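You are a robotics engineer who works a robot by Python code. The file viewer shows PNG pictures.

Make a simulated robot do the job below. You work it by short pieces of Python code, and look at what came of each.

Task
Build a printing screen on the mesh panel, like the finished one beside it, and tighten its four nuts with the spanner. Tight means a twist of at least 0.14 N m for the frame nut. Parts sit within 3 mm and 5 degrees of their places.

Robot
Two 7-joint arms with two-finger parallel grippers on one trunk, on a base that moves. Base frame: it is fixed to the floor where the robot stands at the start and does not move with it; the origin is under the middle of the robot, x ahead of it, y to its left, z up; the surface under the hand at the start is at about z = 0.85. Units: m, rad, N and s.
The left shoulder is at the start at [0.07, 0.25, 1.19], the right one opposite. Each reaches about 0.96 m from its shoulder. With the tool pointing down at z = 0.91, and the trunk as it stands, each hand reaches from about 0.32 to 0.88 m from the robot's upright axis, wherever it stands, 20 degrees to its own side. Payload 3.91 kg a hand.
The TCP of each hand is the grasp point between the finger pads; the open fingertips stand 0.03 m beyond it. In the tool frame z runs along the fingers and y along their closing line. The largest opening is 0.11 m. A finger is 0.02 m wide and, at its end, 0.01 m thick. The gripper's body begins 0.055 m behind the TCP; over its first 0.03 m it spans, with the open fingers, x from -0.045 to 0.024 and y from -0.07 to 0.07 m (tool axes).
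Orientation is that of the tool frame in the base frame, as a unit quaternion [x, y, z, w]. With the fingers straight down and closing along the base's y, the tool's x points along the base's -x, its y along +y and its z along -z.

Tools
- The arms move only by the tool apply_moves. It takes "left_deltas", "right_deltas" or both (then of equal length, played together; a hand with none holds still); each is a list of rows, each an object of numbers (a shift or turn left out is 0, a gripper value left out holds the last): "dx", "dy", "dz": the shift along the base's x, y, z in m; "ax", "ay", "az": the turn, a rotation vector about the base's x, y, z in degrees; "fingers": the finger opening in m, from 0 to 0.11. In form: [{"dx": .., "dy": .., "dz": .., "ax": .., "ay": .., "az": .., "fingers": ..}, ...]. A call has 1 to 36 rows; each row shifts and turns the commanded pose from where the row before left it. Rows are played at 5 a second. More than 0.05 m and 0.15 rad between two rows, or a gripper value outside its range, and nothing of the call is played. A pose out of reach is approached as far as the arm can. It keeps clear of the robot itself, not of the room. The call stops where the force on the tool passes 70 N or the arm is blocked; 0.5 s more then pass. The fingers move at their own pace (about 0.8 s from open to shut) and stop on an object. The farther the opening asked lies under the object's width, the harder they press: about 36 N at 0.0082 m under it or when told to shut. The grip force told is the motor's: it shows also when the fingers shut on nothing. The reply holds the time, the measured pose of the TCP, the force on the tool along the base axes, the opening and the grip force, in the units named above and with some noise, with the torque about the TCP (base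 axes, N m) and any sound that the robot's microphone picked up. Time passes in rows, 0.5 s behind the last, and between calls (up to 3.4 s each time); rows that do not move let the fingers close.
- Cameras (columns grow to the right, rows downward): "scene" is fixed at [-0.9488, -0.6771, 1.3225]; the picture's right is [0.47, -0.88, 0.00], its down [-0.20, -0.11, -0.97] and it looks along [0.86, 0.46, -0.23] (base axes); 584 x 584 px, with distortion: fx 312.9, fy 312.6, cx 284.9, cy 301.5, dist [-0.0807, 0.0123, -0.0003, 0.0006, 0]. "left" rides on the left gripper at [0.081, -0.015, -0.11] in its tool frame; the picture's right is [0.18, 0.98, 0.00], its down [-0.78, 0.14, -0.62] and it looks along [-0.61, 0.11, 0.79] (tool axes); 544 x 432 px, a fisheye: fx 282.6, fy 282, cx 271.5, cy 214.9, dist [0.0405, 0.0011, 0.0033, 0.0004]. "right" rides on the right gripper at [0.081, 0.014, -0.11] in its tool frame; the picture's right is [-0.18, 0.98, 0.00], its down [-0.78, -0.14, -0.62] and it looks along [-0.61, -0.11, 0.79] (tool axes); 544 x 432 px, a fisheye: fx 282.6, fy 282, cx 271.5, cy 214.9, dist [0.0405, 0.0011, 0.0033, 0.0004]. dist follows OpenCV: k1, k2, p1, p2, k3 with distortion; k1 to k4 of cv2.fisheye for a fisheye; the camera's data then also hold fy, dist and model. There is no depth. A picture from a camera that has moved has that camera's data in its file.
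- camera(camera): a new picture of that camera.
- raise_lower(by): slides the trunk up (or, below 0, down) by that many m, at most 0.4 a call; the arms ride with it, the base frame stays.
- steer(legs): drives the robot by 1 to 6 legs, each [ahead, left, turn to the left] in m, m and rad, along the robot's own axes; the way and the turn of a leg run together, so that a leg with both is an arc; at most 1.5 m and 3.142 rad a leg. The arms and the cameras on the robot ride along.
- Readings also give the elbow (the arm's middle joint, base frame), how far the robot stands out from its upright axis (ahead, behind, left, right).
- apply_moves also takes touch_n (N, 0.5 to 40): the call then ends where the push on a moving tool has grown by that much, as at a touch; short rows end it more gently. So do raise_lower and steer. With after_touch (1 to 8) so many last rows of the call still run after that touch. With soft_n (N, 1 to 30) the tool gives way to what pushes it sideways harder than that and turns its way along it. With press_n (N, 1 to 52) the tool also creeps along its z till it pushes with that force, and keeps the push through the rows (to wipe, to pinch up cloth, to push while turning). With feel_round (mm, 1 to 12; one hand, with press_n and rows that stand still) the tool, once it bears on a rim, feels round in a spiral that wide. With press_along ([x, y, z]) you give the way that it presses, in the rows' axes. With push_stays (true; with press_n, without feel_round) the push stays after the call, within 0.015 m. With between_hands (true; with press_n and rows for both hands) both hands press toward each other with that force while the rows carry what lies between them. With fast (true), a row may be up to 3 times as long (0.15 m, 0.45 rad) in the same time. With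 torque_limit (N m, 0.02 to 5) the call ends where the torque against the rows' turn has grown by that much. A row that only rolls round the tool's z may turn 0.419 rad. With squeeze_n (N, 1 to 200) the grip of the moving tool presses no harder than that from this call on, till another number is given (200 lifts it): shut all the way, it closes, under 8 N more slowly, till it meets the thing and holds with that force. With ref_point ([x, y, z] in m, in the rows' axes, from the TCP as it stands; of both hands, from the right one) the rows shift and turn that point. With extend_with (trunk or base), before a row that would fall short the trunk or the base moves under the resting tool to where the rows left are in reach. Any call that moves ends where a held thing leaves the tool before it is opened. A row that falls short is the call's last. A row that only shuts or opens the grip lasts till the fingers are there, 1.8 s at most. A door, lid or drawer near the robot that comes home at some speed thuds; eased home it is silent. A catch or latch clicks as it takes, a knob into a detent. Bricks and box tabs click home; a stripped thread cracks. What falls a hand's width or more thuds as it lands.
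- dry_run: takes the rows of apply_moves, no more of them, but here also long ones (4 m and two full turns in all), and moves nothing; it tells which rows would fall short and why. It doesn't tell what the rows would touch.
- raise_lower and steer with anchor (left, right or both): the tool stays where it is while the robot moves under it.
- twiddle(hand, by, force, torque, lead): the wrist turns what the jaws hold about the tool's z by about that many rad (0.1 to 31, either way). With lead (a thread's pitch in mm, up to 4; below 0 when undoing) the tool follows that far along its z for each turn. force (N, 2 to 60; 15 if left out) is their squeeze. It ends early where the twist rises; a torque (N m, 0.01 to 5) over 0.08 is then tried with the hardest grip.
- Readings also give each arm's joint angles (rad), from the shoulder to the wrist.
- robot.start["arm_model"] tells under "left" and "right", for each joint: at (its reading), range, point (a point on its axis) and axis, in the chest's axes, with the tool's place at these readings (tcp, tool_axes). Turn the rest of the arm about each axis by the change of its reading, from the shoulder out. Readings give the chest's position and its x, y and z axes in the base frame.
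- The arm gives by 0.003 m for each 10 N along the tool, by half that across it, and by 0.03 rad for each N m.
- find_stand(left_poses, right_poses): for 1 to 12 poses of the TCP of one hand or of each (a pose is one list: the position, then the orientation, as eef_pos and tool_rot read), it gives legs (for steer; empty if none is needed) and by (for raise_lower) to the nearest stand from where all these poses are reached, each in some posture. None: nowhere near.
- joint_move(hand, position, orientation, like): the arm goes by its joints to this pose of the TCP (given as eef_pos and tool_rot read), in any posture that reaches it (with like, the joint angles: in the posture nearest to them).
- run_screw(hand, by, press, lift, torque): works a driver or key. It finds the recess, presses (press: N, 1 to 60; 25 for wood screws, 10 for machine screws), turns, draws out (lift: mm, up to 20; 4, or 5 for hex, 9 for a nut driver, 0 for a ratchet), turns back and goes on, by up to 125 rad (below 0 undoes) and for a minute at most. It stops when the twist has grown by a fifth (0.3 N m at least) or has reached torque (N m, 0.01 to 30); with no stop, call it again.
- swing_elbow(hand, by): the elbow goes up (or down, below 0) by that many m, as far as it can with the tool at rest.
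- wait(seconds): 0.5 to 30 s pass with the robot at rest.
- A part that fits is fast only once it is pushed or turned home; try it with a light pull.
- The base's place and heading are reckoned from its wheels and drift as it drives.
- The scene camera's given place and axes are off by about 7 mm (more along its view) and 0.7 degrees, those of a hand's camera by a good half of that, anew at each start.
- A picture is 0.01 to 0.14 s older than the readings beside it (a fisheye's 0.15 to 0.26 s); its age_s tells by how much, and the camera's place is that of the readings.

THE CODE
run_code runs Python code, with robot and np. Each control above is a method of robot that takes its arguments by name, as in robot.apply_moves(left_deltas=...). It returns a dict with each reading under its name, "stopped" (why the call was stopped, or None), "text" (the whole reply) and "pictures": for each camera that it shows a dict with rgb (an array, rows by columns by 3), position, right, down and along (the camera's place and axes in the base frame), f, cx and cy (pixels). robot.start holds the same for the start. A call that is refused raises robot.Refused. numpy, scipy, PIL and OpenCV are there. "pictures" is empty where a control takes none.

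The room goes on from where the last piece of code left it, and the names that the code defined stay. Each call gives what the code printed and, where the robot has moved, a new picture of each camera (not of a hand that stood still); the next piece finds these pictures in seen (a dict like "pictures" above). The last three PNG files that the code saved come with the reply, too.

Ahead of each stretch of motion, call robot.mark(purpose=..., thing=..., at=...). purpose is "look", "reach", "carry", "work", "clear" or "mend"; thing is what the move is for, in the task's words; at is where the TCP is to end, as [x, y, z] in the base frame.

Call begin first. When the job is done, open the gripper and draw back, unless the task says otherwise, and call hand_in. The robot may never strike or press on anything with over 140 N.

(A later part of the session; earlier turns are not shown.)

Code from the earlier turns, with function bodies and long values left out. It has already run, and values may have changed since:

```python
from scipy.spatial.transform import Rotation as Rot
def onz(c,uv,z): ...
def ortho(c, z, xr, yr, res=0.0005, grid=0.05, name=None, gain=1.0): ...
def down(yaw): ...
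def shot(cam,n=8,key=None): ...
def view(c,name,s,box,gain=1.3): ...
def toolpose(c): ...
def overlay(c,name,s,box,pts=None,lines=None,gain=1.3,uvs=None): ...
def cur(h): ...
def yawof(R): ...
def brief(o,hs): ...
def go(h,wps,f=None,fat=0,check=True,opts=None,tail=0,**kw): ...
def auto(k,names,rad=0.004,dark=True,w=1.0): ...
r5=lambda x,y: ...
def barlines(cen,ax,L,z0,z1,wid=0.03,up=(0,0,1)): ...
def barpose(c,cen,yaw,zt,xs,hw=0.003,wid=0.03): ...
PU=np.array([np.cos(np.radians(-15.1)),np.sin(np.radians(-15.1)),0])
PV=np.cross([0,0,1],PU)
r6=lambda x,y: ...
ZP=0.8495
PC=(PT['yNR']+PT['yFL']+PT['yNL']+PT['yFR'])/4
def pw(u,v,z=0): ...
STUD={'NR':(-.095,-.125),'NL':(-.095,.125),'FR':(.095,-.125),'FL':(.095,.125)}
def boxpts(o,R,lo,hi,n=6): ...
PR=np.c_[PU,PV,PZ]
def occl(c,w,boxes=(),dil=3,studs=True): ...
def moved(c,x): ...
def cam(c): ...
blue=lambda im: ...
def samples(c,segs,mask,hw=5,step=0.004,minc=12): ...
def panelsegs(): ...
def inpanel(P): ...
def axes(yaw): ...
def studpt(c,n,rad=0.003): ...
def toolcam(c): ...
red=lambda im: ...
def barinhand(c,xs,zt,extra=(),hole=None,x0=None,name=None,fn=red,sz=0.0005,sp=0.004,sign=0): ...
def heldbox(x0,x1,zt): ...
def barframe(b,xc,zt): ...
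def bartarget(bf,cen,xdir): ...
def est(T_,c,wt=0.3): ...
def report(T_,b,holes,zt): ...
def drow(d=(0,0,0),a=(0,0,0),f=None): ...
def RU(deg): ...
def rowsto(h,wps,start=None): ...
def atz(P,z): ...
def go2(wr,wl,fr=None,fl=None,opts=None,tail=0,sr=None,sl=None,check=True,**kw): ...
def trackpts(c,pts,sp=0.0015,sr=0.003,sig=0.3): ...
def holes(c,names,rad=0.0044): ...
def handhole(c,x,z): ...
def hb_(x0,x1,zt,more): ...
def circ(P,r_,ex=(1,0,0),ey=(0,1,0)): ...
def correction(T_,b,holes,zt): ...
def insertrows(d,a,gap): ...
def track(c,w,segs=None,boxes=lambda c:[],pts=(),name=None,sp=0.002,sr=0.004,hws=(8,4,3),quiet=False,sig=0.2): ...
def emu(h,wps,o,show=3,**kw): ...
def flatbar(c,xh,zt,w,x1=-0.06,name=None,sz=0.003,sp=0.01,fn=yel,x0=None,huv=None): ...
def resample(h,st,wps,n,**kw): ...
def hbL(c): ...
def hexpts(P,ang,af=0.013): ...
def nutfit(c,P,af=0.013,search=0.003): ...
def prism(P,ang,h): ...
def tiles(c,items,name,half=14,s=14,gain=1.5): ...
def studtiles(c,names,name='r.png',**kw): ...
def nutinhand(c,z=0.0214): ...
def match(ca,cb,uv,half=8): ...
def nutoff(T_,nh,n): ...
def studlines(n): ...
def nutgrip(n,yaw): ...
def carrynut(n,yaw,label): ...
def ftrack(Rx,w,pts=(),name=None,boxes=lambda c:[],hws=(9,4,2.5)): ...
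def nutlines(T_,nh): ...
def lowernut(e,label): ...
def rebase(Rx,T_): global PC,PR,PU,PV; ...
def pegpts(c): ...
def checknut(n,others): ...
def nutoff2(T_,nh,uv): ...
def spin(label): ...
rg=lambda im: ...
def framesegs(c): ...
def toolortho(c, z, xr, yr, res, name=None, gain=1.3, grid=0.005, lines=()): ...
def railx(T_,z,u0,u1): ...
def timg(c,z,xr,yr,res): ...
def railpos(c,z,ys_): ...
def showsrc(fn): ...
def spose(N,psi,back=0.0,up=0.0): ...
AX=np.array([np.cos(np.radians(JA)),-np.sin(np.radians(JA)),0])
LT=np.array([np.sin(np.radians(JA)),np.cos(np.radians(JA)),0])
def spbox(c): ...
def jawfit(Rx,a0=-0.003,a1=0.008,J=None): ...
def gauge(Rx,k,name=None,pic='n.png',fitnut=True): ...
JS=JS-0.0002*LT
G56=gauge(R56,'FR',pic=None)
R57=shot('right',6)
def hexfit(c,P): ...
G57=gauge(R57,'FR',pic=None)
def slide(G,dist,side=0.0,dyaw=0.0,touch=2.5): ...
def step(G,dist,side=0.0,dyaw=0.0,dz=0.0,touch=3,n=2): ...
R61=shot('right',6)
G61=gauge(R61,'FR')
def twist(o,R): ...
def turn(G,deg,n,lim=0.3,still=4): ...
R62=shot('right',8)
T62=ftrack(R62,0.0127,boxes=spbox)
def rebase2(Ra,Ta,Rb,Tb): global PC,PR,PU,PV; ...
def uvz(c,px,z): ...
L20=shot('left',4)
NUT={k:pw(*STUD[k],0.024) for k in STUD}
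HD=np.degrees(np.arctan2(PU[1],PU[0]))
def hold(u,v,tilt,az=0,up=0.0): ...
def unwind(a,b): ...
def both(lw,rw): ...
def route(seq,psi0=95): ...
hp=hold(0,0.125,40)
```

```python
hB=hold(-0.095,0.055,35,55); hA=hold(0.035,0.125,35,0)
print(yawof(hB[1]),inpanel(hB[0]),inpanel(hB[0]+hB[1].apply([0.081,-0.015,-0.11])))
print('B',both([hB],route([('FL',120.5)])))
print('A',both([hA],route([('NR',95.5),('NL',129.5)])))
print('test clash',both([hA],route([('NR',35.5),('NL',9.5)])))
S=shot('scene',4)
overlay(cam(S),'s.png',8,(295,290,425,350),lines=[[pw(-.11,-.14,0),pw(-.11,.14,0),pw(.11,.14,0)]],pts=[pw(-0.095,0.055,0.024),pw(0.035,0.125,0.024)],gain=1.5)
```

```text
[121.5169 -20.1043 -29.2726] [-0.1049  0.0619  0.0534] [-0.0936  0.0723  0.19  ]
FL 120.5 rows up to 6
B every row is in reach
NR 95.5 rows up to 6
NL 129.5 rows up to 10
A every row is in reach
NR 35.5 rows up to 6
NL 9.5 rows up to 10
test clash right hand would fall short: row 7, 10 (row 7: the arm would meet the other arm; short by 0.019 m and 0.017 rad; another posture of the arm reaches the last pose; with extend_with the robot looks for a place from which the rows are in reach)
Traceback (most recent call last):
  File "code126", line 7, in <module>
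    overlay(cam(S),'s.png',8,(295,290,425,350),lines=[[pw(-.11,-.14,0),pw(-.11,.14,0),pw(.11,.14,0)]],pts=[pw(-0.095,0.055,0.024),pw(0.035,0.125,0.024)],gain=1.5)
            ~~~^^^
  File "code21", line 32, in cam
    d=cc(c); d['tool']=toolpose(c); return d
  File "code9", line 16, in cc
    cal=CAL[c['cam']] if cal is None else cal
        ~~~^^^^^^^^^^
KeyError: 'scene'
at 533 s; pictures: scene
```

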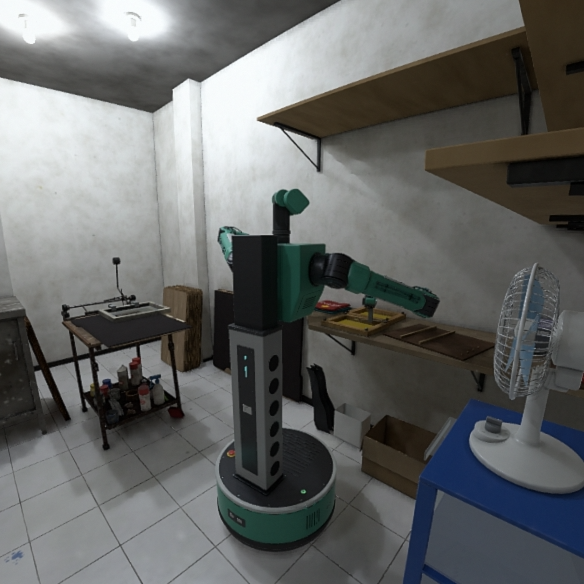

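```python
hB=hold(-0.095,0.055,42,55); hA=hold(0.035,0.125,42,0)
print('B',both([hB],route([('FL',120.5)])))
robot.mark(purpose='reach',thing='hold the frame down by its near bar',at=[float(x) for x in hB[0]])
zt=hB[1].apply([0,0,1])
wps=[(hB[0]-0.06*zt+[0,0,0.025],hB[1]),(hB[0]+[0,0,0.009],hB[1])]
o=go('left',wps,f=0.0,fat=2,v=0.035,w=0.11,smooth=0.025)
L21=shot('left',4); view(L21,'l.png',2,(0,0,544,432))
TL=ftrack(L21,0.0,name='t.png')
p,R=est(TL,L21); print('tips in panel',inpanel(p+R.apply([-0.007,0,0.031])))
```

```text
FL 120.5 rows up to 6
B every row is in reach
t 536.6 stopped: None
   left joints allow a turn about the tool's z of [5.585, -2.269]
  left pose [ 0.5384 -0.2018  0.9094] ypr [118.86 -23.76 -35.72] read [0.5393, -0.2039, 0.9087] F [0.2, 0.9, -0.4] T [0.01, 0.01, 0.02] w 0.0 g 25.3
   q [1.52, 0.232, -1.983, 2.278, -2.667, 1.196, 1.574] elbow [0.6653, 0.1874, 1.1607]
track: n 213 med 0.11 corr mm/mrad [-2.   1.7  1.4  4.1  2.8  4. ] sd [0.1  0.17 0.36 2.04 1.75 0.63] bias 0.08 {0: (5, -0.24), 1: (34, -0.08), 3: (48, -0.07), 4: (46, 0.03), 5: (18, 0.1), 6: (41, 0.1), 7: (21, 0.08)} pts []
tips in panel [-0.098   0.0542  0.0335]
at 537 s; pictures: scene, left, l.png, t.png
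```

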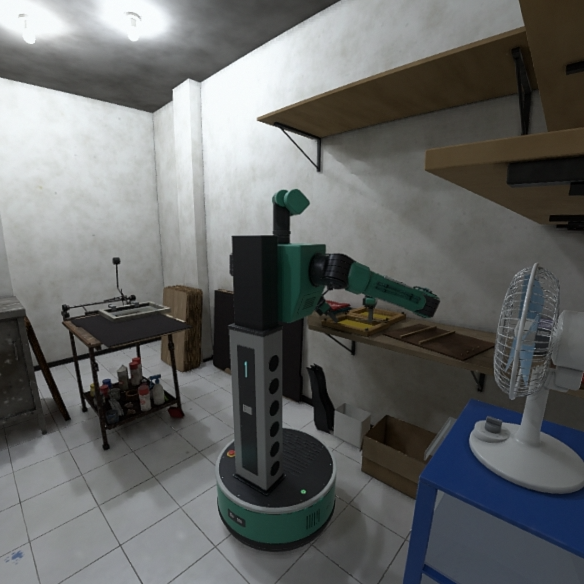

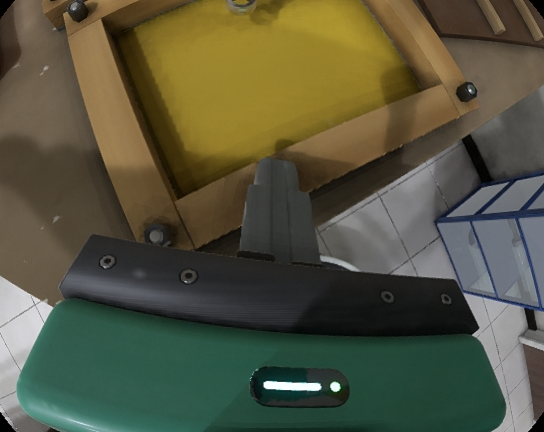

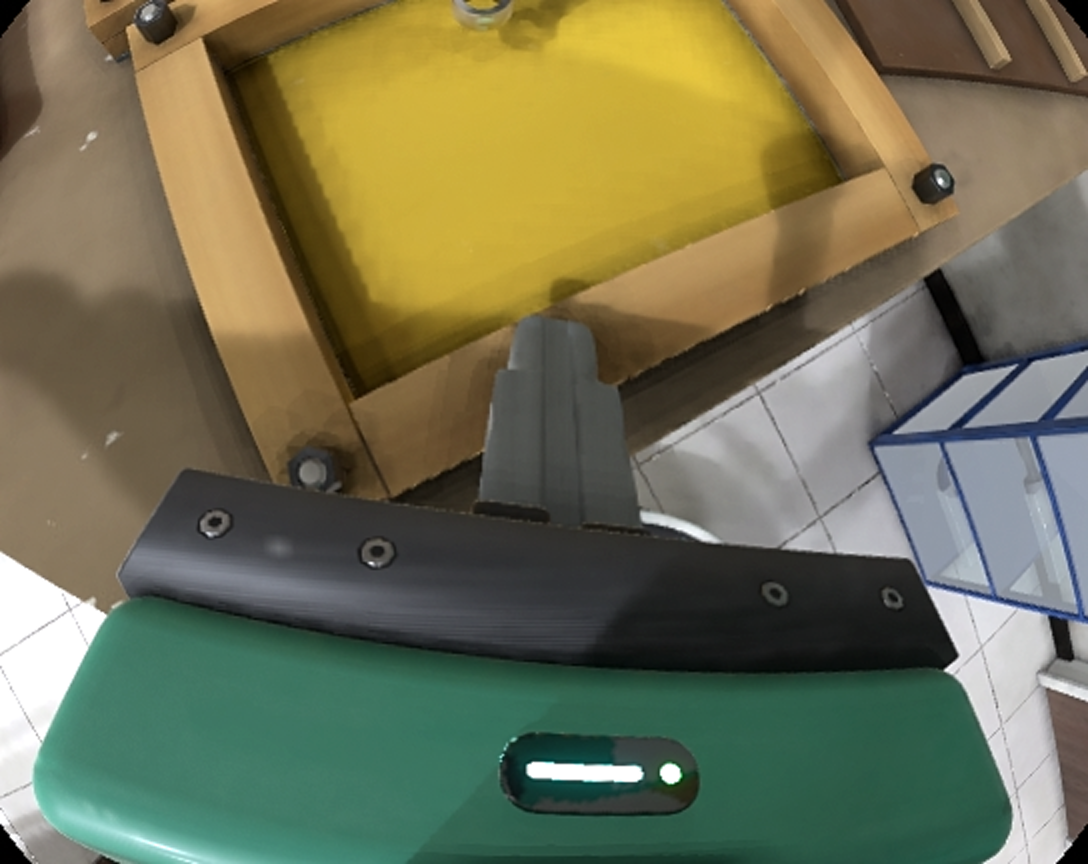

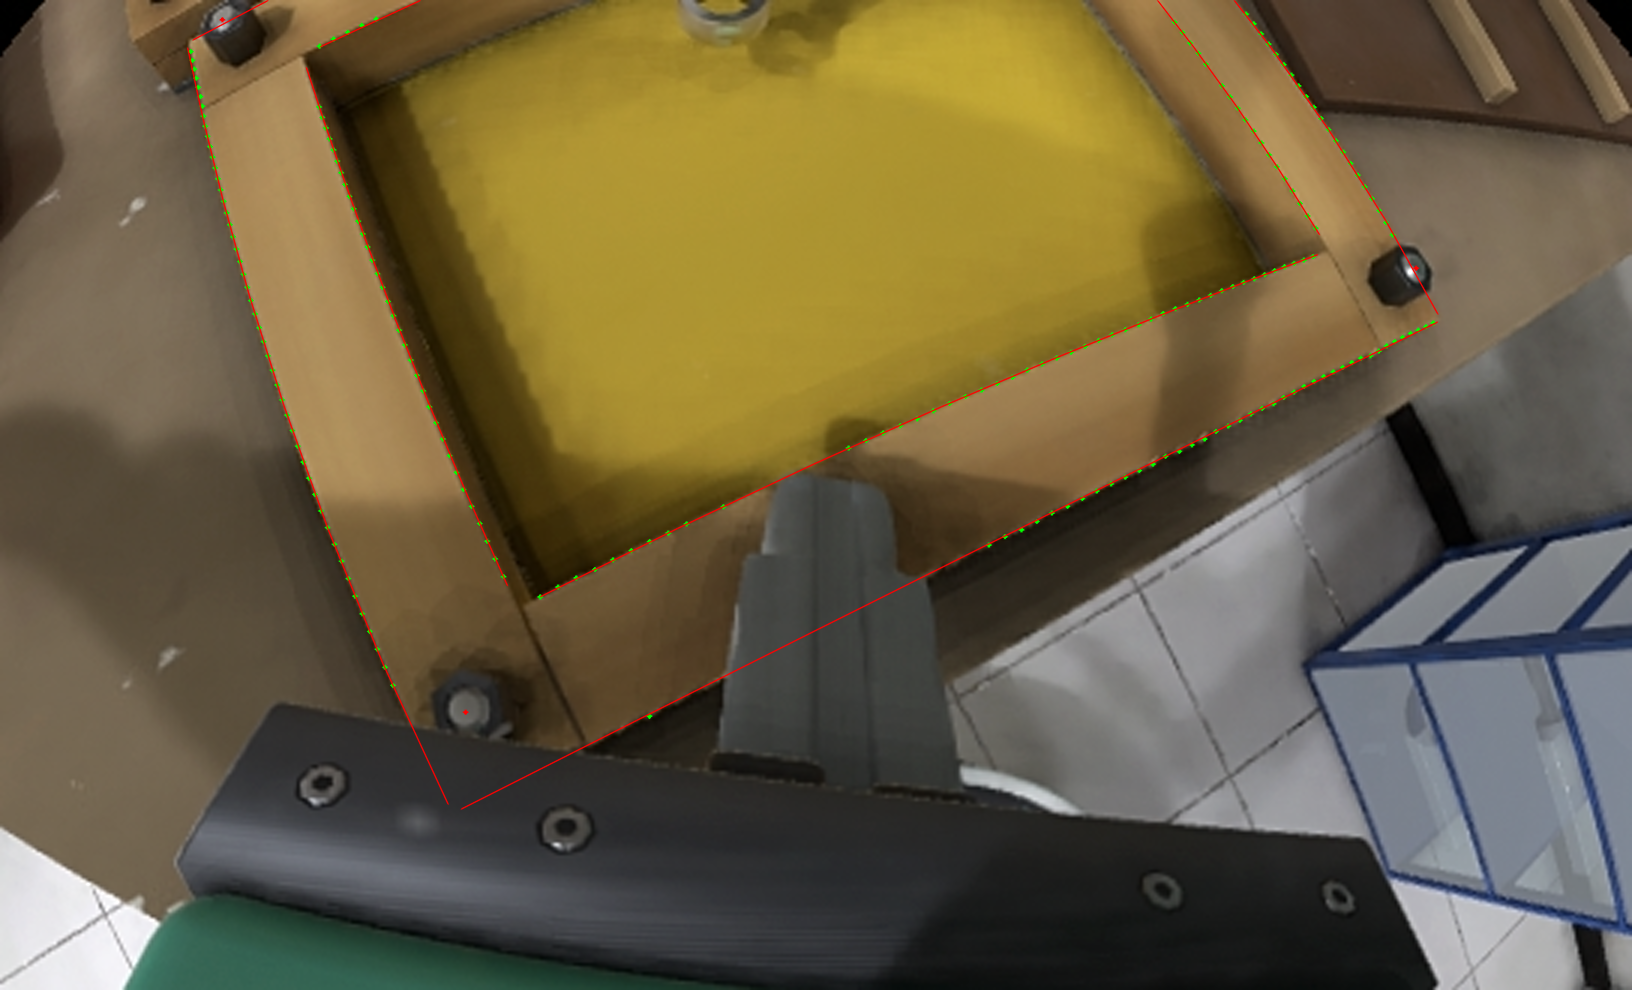

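```python
robot.mark(purpose='work',thing='hold the frame down by its near bar',at=[float(x) for x in hB[0]])
rows=[drow(0.003*PU+[0,0,-0.002])]+[drow() for i in range(7)]
o=robot.apply_moves(left_deltas=rows,press_n=10,press_along=[0,0,-1],push_stays=True)
brief(o,['left','right']); twist(o,cur('right')[1])
L22=shot('left',4); TL=ftrack(L22,0.0); p,R=est(TL,L22); print('tips in panel',inpanel(p+R.apply([-0.007,0,0.031])))
R63=shot('right',6); G63=gauge(R63,'FR')
for k in ['NL']:
    print(k,hexfit(TL,atz(pw(*STUD[k]),ZP+0.0345)))
```

```text
t 538.3 stopped: None
   left_mean force [-0.63, 0.95, 10.93]
   left_still pressing with 10
   right_mean force [1.1, 0.62, -0.57]
   left joints allow a turn about the tool's z of [5.411, -2.269]
  left pose [ 0.5398 -0.2017  0.9066] ypr [118.69 -23.9  -36.08] read [0.5392, -0.2022, 0.9052] F [0.4, 0.6, 10.6] T [-0.1, -0.06, -0.05] w 0.0 g 24.4
   q [1.511, 0.237, -1.984, 2.272, -2.683, 1.19, 1.569] elbow [0.6615, 0.1914, 1.1587]
  right pose [ 0.6621 -0.3669  0.9068] ypr [94.68 -0.45 -0.3 ] read [0.6637, -0.3662, 0.9059] F [0.4, 0.7, -0.6] T [0.02, 0.01, 0.09] w 0.0127 g 36.3
   q [1.045, 0.805, -1.141, 1.92, 1.234, -1.716, -0.785] elbow [0.4047, -0.6328, 1.0515]
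twist at nut 0.001 (wrist 0.09, lever -0.089) | F along jaw -0.2 across -1.2 up -0.6
track: n 209 med 0.09 corr mm/mrad [-1.4  0.8 -1.2  4.6  1.8  5.4] sd [0.09 0.16 0.35 2.02 1.8  0.62] bias 0.09 {0: (4, -0.34), 1: (34, -0.04), 3: (47, -0.02), 4: (44, -0.01), 5: (19, 0.09), 6: (41, 0.0), 7: (20, 0.1)} pts []
tips in panel [-0.0956  0.054   0.0282]
track: n 143 med 0.06 corr mm/mrad [ 0.1  1.7 -1.7  0.9  2.3  5.6] sd [0.2  0.1  0.35 3.17 2.8  0.67] bias 0.03 {2: (35, 0.01), 4: (14, -0.03), 5: (35, 0.01), 6: (15, -0.02), 7: (44, 0.04)} pts []
tool [ 0.6622 -0.3652  0.9051] yaw 95.00 | nut [ 0.6731 -0.4413  0.884 ] ang 23.6 af 14.3 e 0.060 | ahead 1.41 side -0.54 top-below-jawtop -1.11 | yaw needs +3.1 | jaw [ 6.16 -7.53 -0.69 -0.21 -3.9 ]
NL (array([ 0.5696, -0.1448,  0.884 ]), np.float64(8.954741927843347), np.float64(0.014895741639441056), np.float64(0.0823102586359404))
at 538 s; pictures: scene, n.png
```

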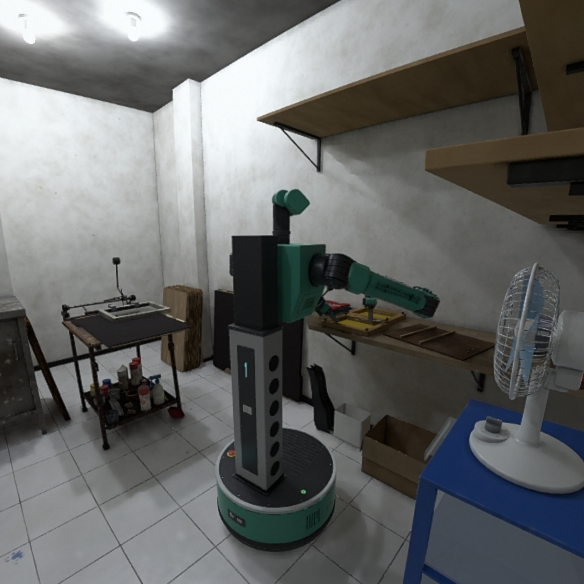

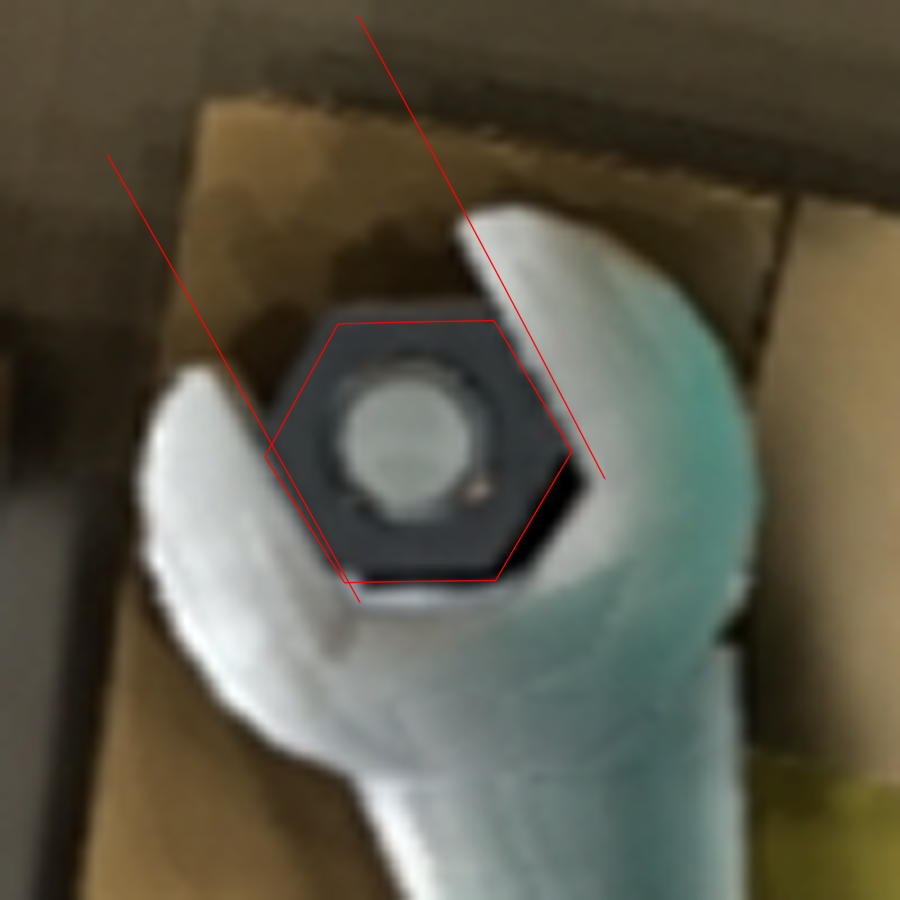

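```python
def turn(G,deg,n,lim=0.3,still=4,ahead=0.001,side=-0.0003,push=0.0):
    R=G['R']; rp=R.apply(JS+ahead*AX+side*LT); rp[2]=0; a=R.apply(AX); a[2]=0
    rows=[drow(a*push*(i<2)/2,(0,0,deg/n)) for i in range(n)]+[drow() for i in range(still)]
    o=robot.apply_moves(right_deltas=rows,ref_point=[float(x) for x in rp],**({'torque_limit':lim} if lim else {})); brief(o,['right'])
    twist(o,cur('right')[1]); return o
pe=spose(NUT['FR'],G63['psi']-5.5)[0]
robot.mark(purpose='work',thing='tighten the far-right nut with the spanner',at=[float(x) for x in pe])
o=turn(G63,-5.5,5,ahead=0.0012,side=-0.0005,push=0.0006)
R64=shot('right',6); G64=gauge(R64,'FR')
```

```text
t 539.5 stopped: stopped in row 4 (right hand): the torque grew by the amount asked; the commanded pose is now the measured one
   left_still pressing with 10
   right joints allow a turn about the tool's z of [3.84, -2.269]
   stopped in row 4 (right hand) the torque grew by the amount asked; the commanded pose is now the measured one
  right pose [ 0.6661 -0.3655  0.9067] ypr [92.9  -0.06 -0.2 ] read [0.6648, -0.3649, 0.9076] F [1.7, -1.4, 2.4] T [0.03, -0.08, -0.05] w 0.0127 g 35.9
   q [1.047, 0.796, -1.138, 1.908, 1.237, -1.724, -0.759] elbow [0.4098, -0.6307, 1.0451]
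twist at nut -0.169 (wrist -0.05, lever -0.119) | F along jaw 1.9 across -1.2 up 2.4
track: n 144 med 0.07 corr mm/mrad [-1.2  0.7 -0.5  2.   3.9  4.8] sd [0.2  0.1  0.36 3.09 2.81 0.68] bias 0.03 {2: (34, -0.01), 4: (15, -0.09), 5: (35, 0.01), 6: (15, -0.09), 7: (45, 0.02)} pts []
tool [ 0.6649 -0.3649  0.9063] yaw 93.18 | nut [ 0.6729 -0.4415  0.884 ] ang 21.7 af 14.4 e 0.062 | ahead 1.60 side -0.21 top-below-jawtop -0.24 | yaw needs +3.0 | jaw [ 6.22 -7.29 -0.53 -0.13 -5.43]
at 539 s; pictures: scene, n.png
```

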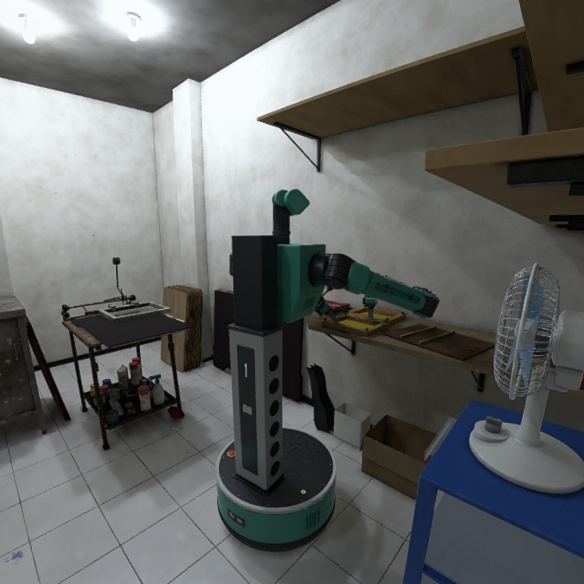

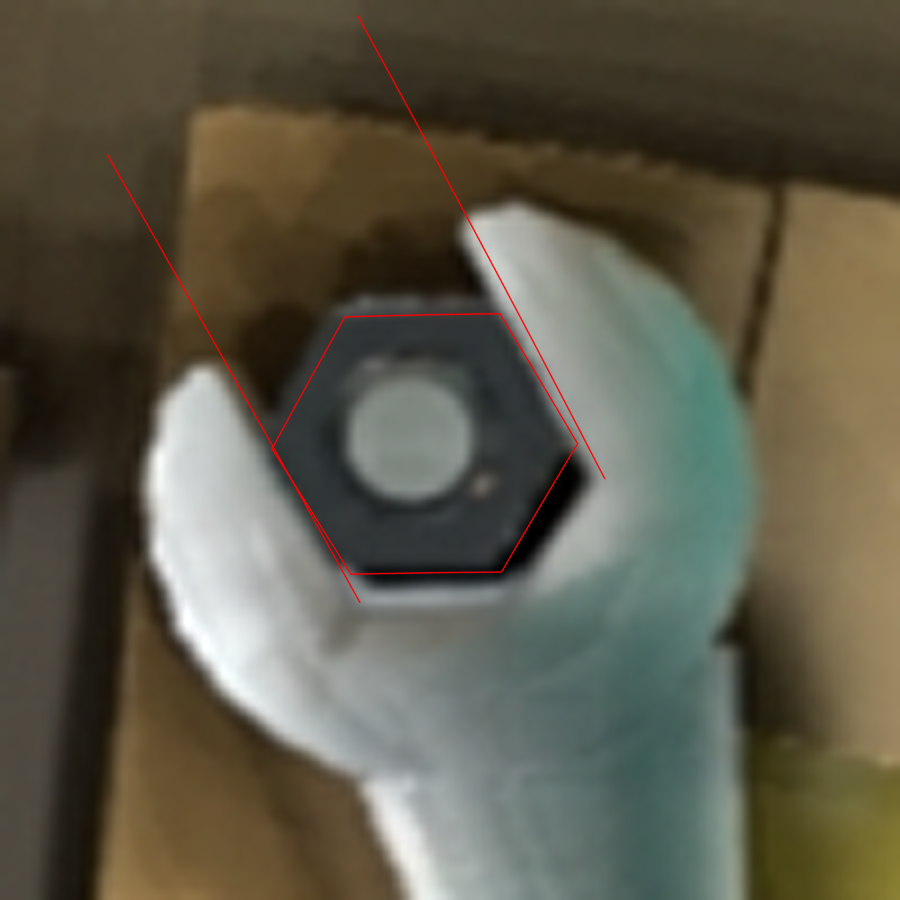

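```python
def meas(n=3):
    Fs=[];Ts=[];Ls=[]
    for i in range(n):
        o=robot.wait(seconds=0.5); Fs.append(o['right_mean force']); Ts.append(o['right_torque']); Ls.append(o['left_mean force'])
    F=np.mean(Fs,0); T_=np.mean(Ts,0); print('F',np.round(F,2),'T',np.round(T_,3),'left F',np.round(np.mean(Ls,0),2))
    return twist({'right_mean force':F,'right_contact_force':F,'right_torque':T_},cur('right')[1])
meas(3)
R64=shot('right',6); G64=gauge(R64,'FR',pic=None)
view(R64,'r.png',4,(180,0,380,280),gain=1.5)
print(inpanel(G64['p']))
S=shot('scene',6); view(S,'s.png',10,(335,285,415,340),gain=1.6)
```

```text
F [ 2.14 -0.56  2.48] T [-0.023 -0.113 -0.033] left F [-0.69  0.5  10.26]
twist at nut -0.192 (wrist -0.03, lever -0.158) | F along jaw 1.2 across -1.9 up 2.5
track: n 146 med 0.06 corr mm/mrad [-1.2  0.7 -0.5  2.1  2.3  5.1] sd [0.2  0.1  0.36 3.07 2.77 0.68] bias 0.05 {2: (34, 0.0), 4: (17, -0.06), 5: (35, 0.01), 6: (16, -0.05), 7: (44, -0.0)} pts []
tool [ 0.6648 -0.3649  0.9062] yaw 93.24 | nut [ 0.6729 -0.4415  0.884 ] ang 20.3 af 14.5 e 0.059 | ahead 1.55 side -0.10 top-below-jawtop -0.27 | yaw needs +1.5 | jaw [ 6.27 -7.31 -0.52 -0.17 -3.6 ]
[ 0.0627 -0.0535  0.0567]
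at 541 s; pictures: scene, r.png, s.png
```

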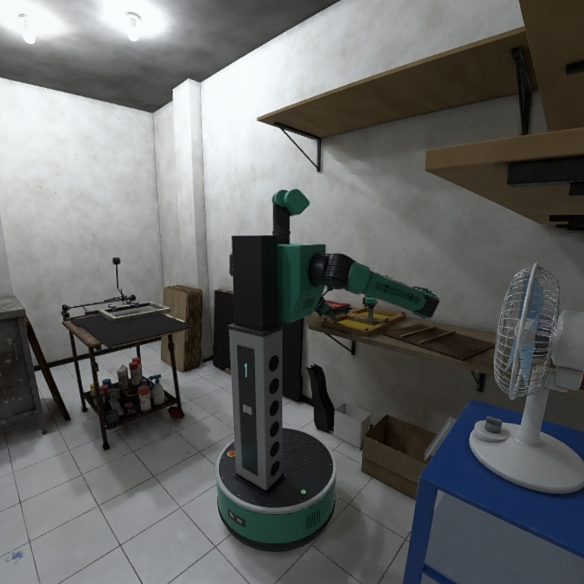

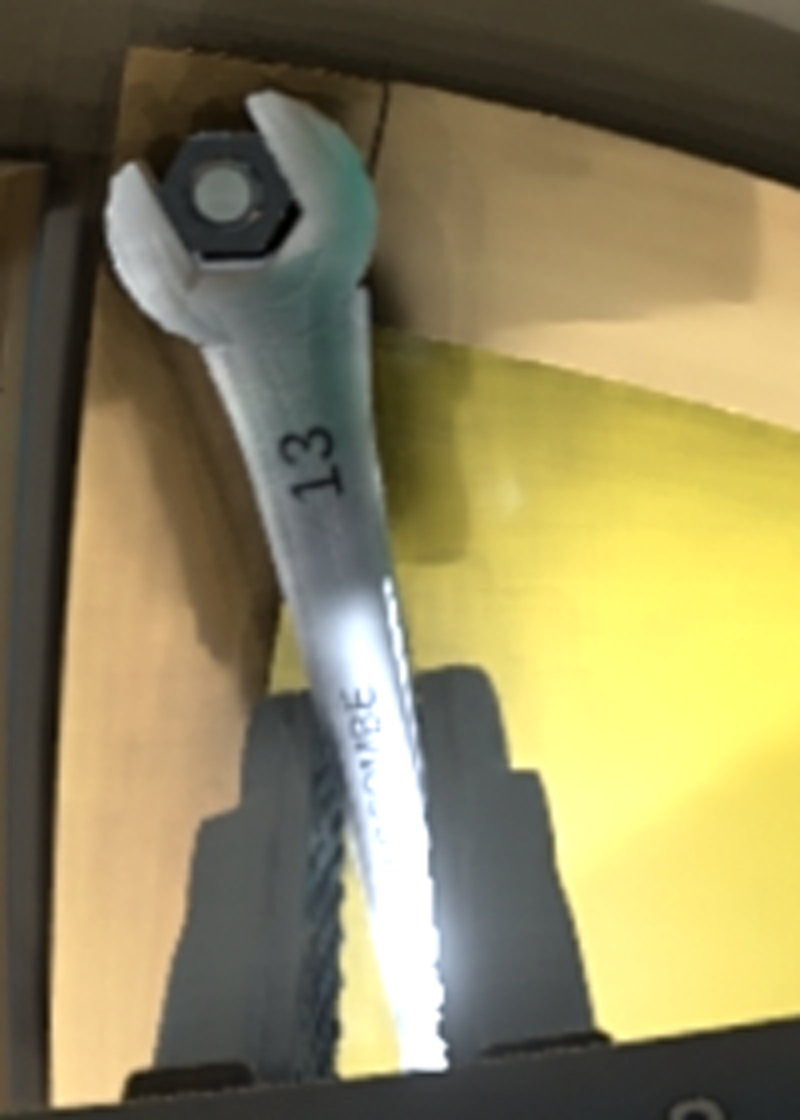

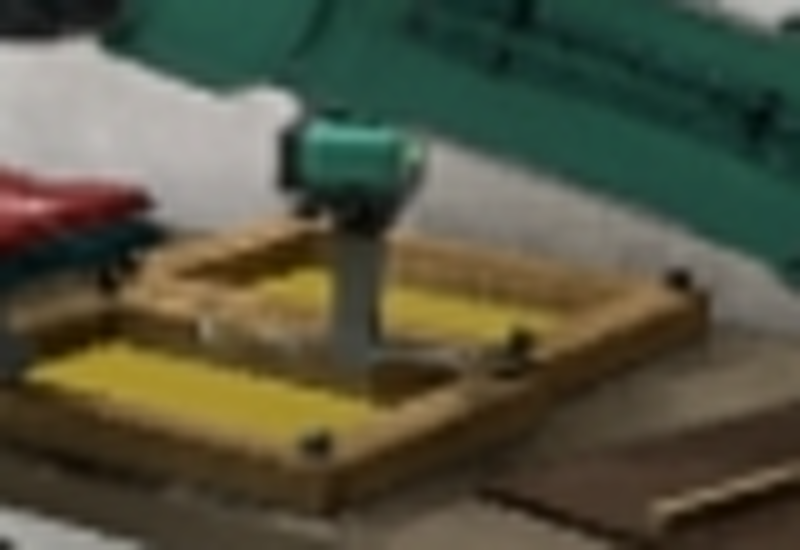

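```python
robot.mark(purpose='mend',thing='lift the fingertips clear of the far bar',at=[float(x) for x in G64['p']+[0,0,0.002]])
a=G64['R'].apply(AX); a[2]=0
o=robot.apply_moves(right_deltas=[drow(a*0.0003+[0,0,0.0014]),drow(a*0.0003+[0,0,0.0012]),drow(),drow(),drow()]); brief(o,['right']); twist(o,cur('right')[1])
R65=shot('right',6); G65=gauge(R65,'FR')
```

```text
t 542.1 stopped: None
   left_mean force [-0.74, 0.67, 10.14]
   left_still pressing with 10
   right_mean force [1.24, 0.3, -0.97]
   right joints allow a turn about the tool's z of [3.84, -2.269]
  right pose [ 0.6645 -0.3661  0.9088] ypr [92.89  0.24 -0.04] read [0.6637, -0.3659, 0.9081] F [1.7, 0.4, -0.5] T [0.02, 0.0, 0.1] w 0.0127 g 35.6
   q [1.049, 0.796, -1.136, 1.908, 1.244, -1.728, -0.759] elbow [0.4098, -0.6307, 1.0451]
twist at nut 0.004 (wrist 0.10, lever -0.096) | F along jaw 0.1 across -1.3 up -1.0
track: n 147 med 0.06 corr mm/mrad [ 0.3  1.4 -1.3  1.2 -0.1  5.8] sd [0.2  0.1  0.36 3.11 2.79 0.66] bias 0.04 {2: (34, -0.01), 4: (16, -0.01), 5: (35, -0.01), 6: (16, -0.01), 7: (46, 0.02)} pts []
tool [ 0.6648 -0.3648  0.9075] yaw 93.22 | nut [ 0.6731 -0.4411  0.884 ] ang 21.3 af 14.4 e 0.056 | ahead 1.49 side -0.53 top-below-jawtop 0.82 | yaw needs +2.6 | jaw [ 6.3  -7.25 -0.48 -0.38 -3.49]
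at 542 s; pictures: scene, n.png
```

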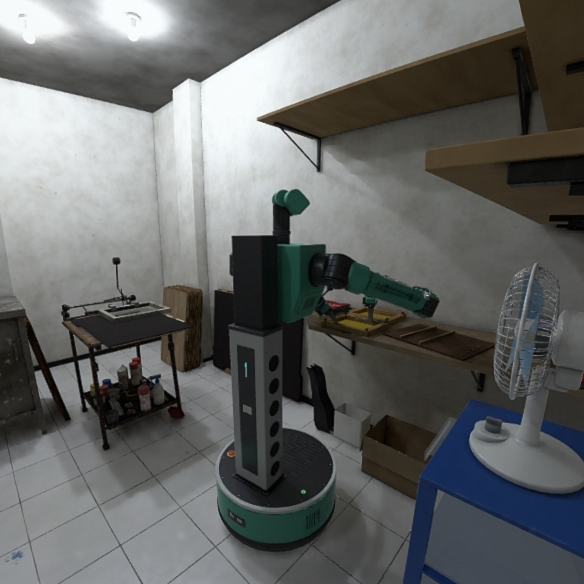

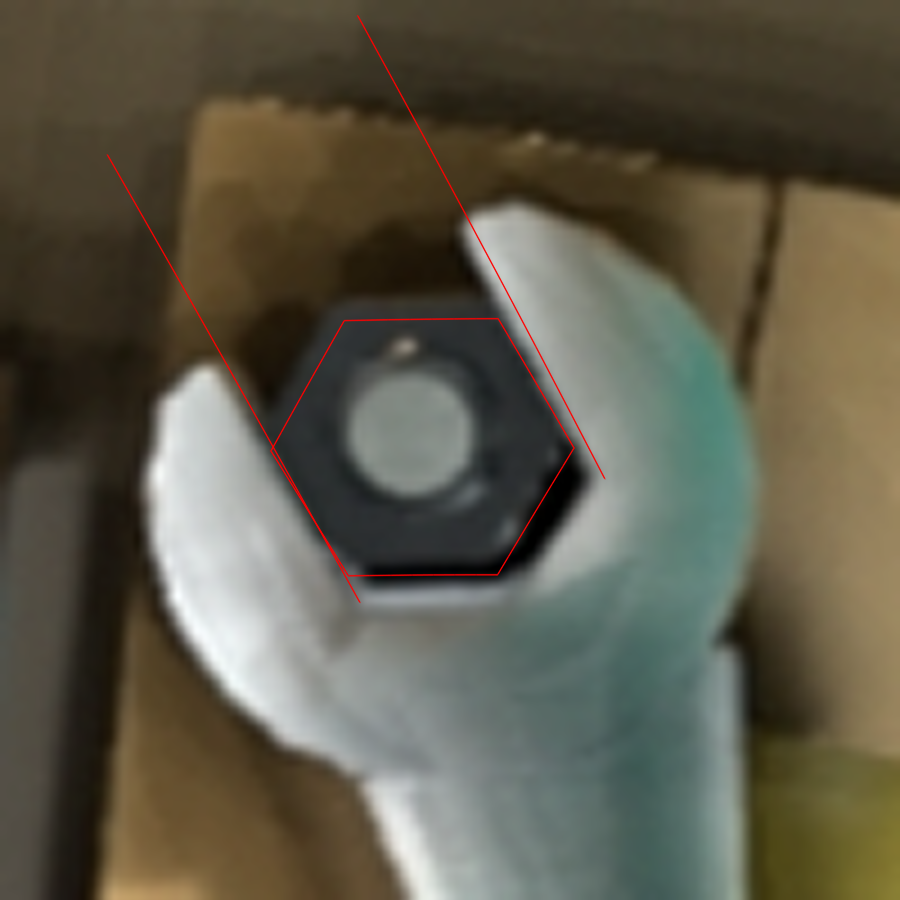

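```python
def turn(G,deg,n,lim=0.4,still=4,ahead=0.001,side=-0.0003,push=0.0,rise=0.0):
    R=G['R']; rp=R.apply(JS+ahead*AX+side*LT); rp[2]=0; a=R.apply(AX); a[2]=0
    rows=[drow((a*push+[0,0,rise])*(i<2)/2,(0,0,deg/n)) for i in range(n)]+[drow() for i in range(still)]
    o=robot.apply_moves(right_deltas=rows,ref_point=[float(x) for x in rp],**({'torque_limit':lim} if lim else {})); brief(o,['right'])
    twist(o,cur('right')[1]); return o
pe=spose(NUT['FR'],G65['psi']-4,0,0.002)[0]
robot.mark(purpose='work',thing='tighten the far-right nut with the spanner',at=[float(x) for x in pe])
o=turn(G65,-4,4,ahead=0.0015,side=-0.0005,push=0.0004,rise=0.0005)
R66=shot('right',6); G66=gauge(R66,'FR')
```

```text
t 543.8 stopped: None
   left_mean force [-0.81, 0.64, 9.97]
   left_still pressing with 10
   right_mean force [-0.24, 2.47, -1.78]
   right joints allow a turn about the tool's z of [3.84, -2.269]
  right pose [ 0.6722 -0.3662  0.91  ] ypr [88.72  0.23  0.22] read [0.6709, -0.3666, 0.9092] F [1.3, 3.3, -2.1] T [0.19, 0.06, 0.03] w 0.0127 g 36.3
   q [1.047, 0.785, -1.126, 1.887, 1.244, -1.731, -0.698] elbow [0.4133, -0.6276, 1.0489]
twist at nut 0.044 (wrist 0.03, lever 0.014) | F along jaw -2.4 across -0.4 up -1.8
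track: n 149 med 0.07 corr mm/mrad [-1.7  1.7 -1.6  3.9  1.1  5.1] sd [0.2  0.11 0.36 2.82 2.69 0.7 ] bias 0.06 {2: (24, -0.01), 4: (21, -0.04), 5: (36, 0.0), 6: (23, -0.1), 7: (45, 0.03)} pts []
tool [ 0.6706 -0.3645  0.9084] yaw 89.02 | nut [ 0.6731 -0.4413  0.884 ] ang 19.8 af 14.2 e 0.063 | ahead 1.69 side -0.40 top-below-jawtop 1.23 | yaw needs +5.3 | jaw [ 6.29 -7.11 -0.41 -0.1  -6.33]
at 544 s; pictures: scene, right, n.png
```

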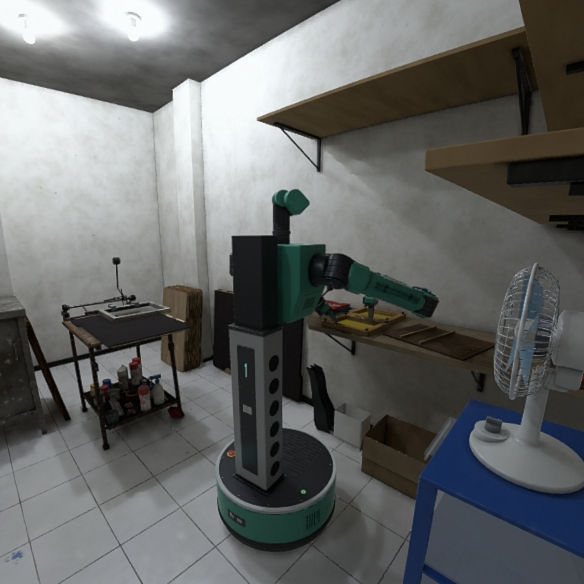

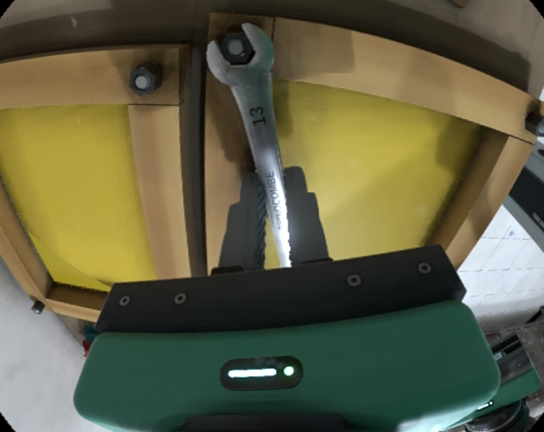

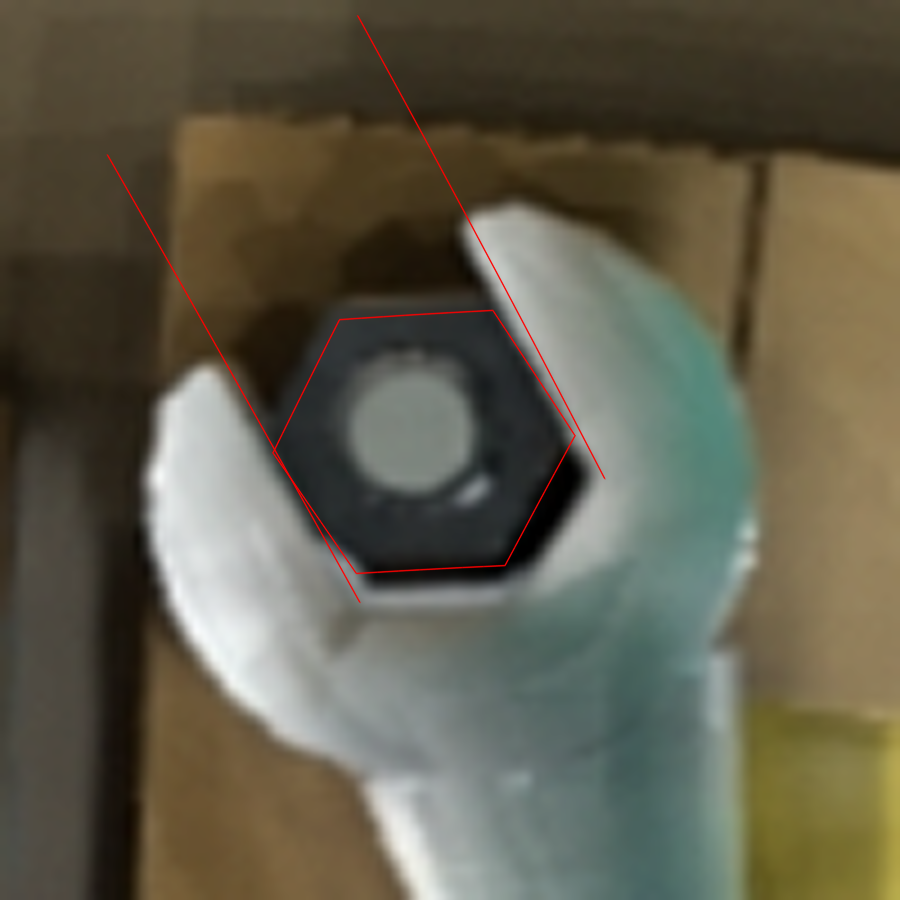

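```python
def turn(G,degs,lim=0.4,still=3,ahead=0.001,side=-0.0003,push=0.0,rise=0.0):
    R=G['R']; rp=R.apply(JS+ahead*AX+side*LT); rp[2]=0; a=R.apply(AX); a[2]=0
    rows=[drow((a*push+[0,0,rise])*(i<2)/2,(0,0,d)) for i,d in enumerate(degs)]+[drow() for i in range(still)]
    o=robot.apply_moves(right_deltas=rows,ref_point=[float(x) for x in rp],**({'torque_limit':lim} if lim else {})); brief(o,['right'])
    twist(o,cur('right')[1]); return o
o=turn(G66,[-0.6,-0.6,-0.5,-0.4,-0.3,-0.25,-0.2,-0.15],lim=0.3,ahead=0.0018,side=-0.0004,rise=-0.0003)
R67=shot('right',6); G67=gauge(R67,'FR')
```

```text
t 546.1 stopped: None
   left_mean force [-0.96, -0.35, 10.11]
   left_still pressing with 10
   right_mean force [1.2, 3.35, -0.74]
   right joints allow a turn about the tool's z of [3.665, -2.269]
  right pose [ 0.6732 -0.365   0.9095] ypr [86.48  0.08  0.08] read [0.6751, -0.3659, 0.9092] F [0.7, 3.8, -0.3] T [0.14, 0.0, 0.14] w 0.0127 g 36.2
   q [1.047, 0.78, -1.124, 1.88, 1.237, -1.733, -0.663] elbow [0.4118, -0.6263, 1.0492]
twist at nut 0.053 (wrist 0.14, lever -0.087) | F along jaw -3.0 across -1.9 up -0.7
track: n 144 med 0.06 corr mm/mrad [ 0.4  0.4 -1.3  5.  -0.1  5.4] sd [0.2  0.11 0.36 2.7  2.71 0.71] bias 0.08 {2: (19, -0.01), 4: (23, -0.02), 5: (36, -0.01), 6: (21, -0.11), 7: (45, 0.02)} pts []
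tool [ 0.6736 -0.3646  0.9082] yaw 86.79 | nut [ 0.6732 -0.4412  0.884 ] ang 17.3 af 14.3 e 0.057 | ahead 1.42 side -0.46 top-below-jawtop 1.10 | yaw needs +5.0 | jaw [ 6.29 -7.11 -0.41 -0.46 -6.15]
at 546 s; pictures: scene, right, n.png
```

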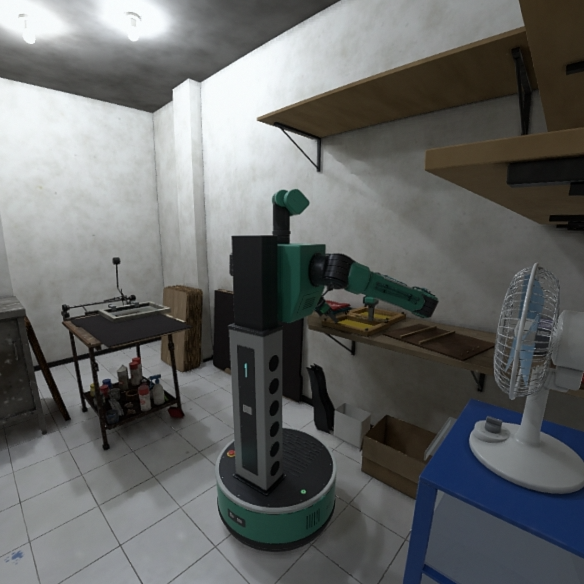

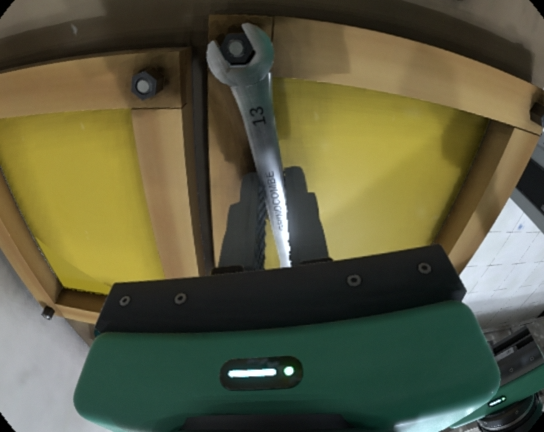

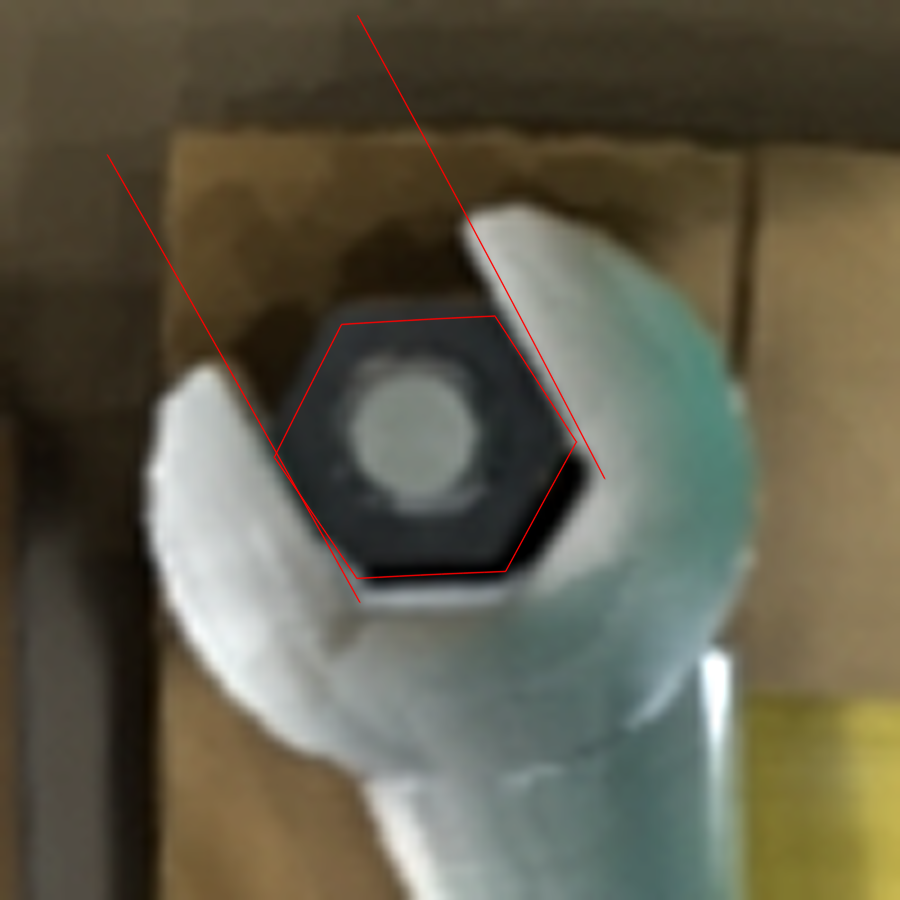

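```python
o=turn(G67,[-1,-1.2,-1.1,-0.9,-0.7,-0.5,-0.35,-0.25],lim=0.3,ahead=0.0018,side=-0.0004,push=-0.0003)
R68=shot('right',6); G68=gauge(R68,'FR')
```

```text
t 548.8 stopped: None
   left_mean force [-0.27, 0.43, 10.08]
   left_still pressing with 10
   right_mean force [1.33, -0.2, -0.28]
   right joints allow a turn about the tool's z of [3.665, -2.443]
  right pose [ 0.6824 -0.3672  0.9092] ypr [80.18  0.26 -0.27] read [0.6833, -0.3669, 0.9088] F [0.7, 0.5, 0.4] T [0.0, -0.04, 0.11] w 0.0127 g 35.7
   q [1.047, 0.763, -1.115, 1.848, 1.229, -1.744, -0.571] elbow [0.4185, -0.6201, 1.0455]
twist at nut 0.007 (wrist 0.11, lever -0.103) | F along jaw 0.3 across -1.3 up -0.3
track: n 154 med 0.11 corr mm/mrad [-0.2  1.8 -1.8 10.5 -0.1  5.9] sd [0.22 0.11 0.41 2.2  3.06 0.75] bias 0.21 {2: (13, 0.01), 4: (31, -0.06), 5: (36, 0.05), 6: (33, -1.7), 7: (41, 0.05)} pts []
tool [ 0.6822 -0.3654  0.9075] yaw 80.51 | nut [ 0.6733 -0.4413  0.884 ] ang 10.1 af 14.2 e 0.053 | ahead 1.20 side -0.40 top-below-jawtop 0.46 | yaw needs +4.1 | jaw [ 6.29 -7.15 -0.43 -0.15 -6.01]
at 549 s; pictures: scene, right, n.png
```

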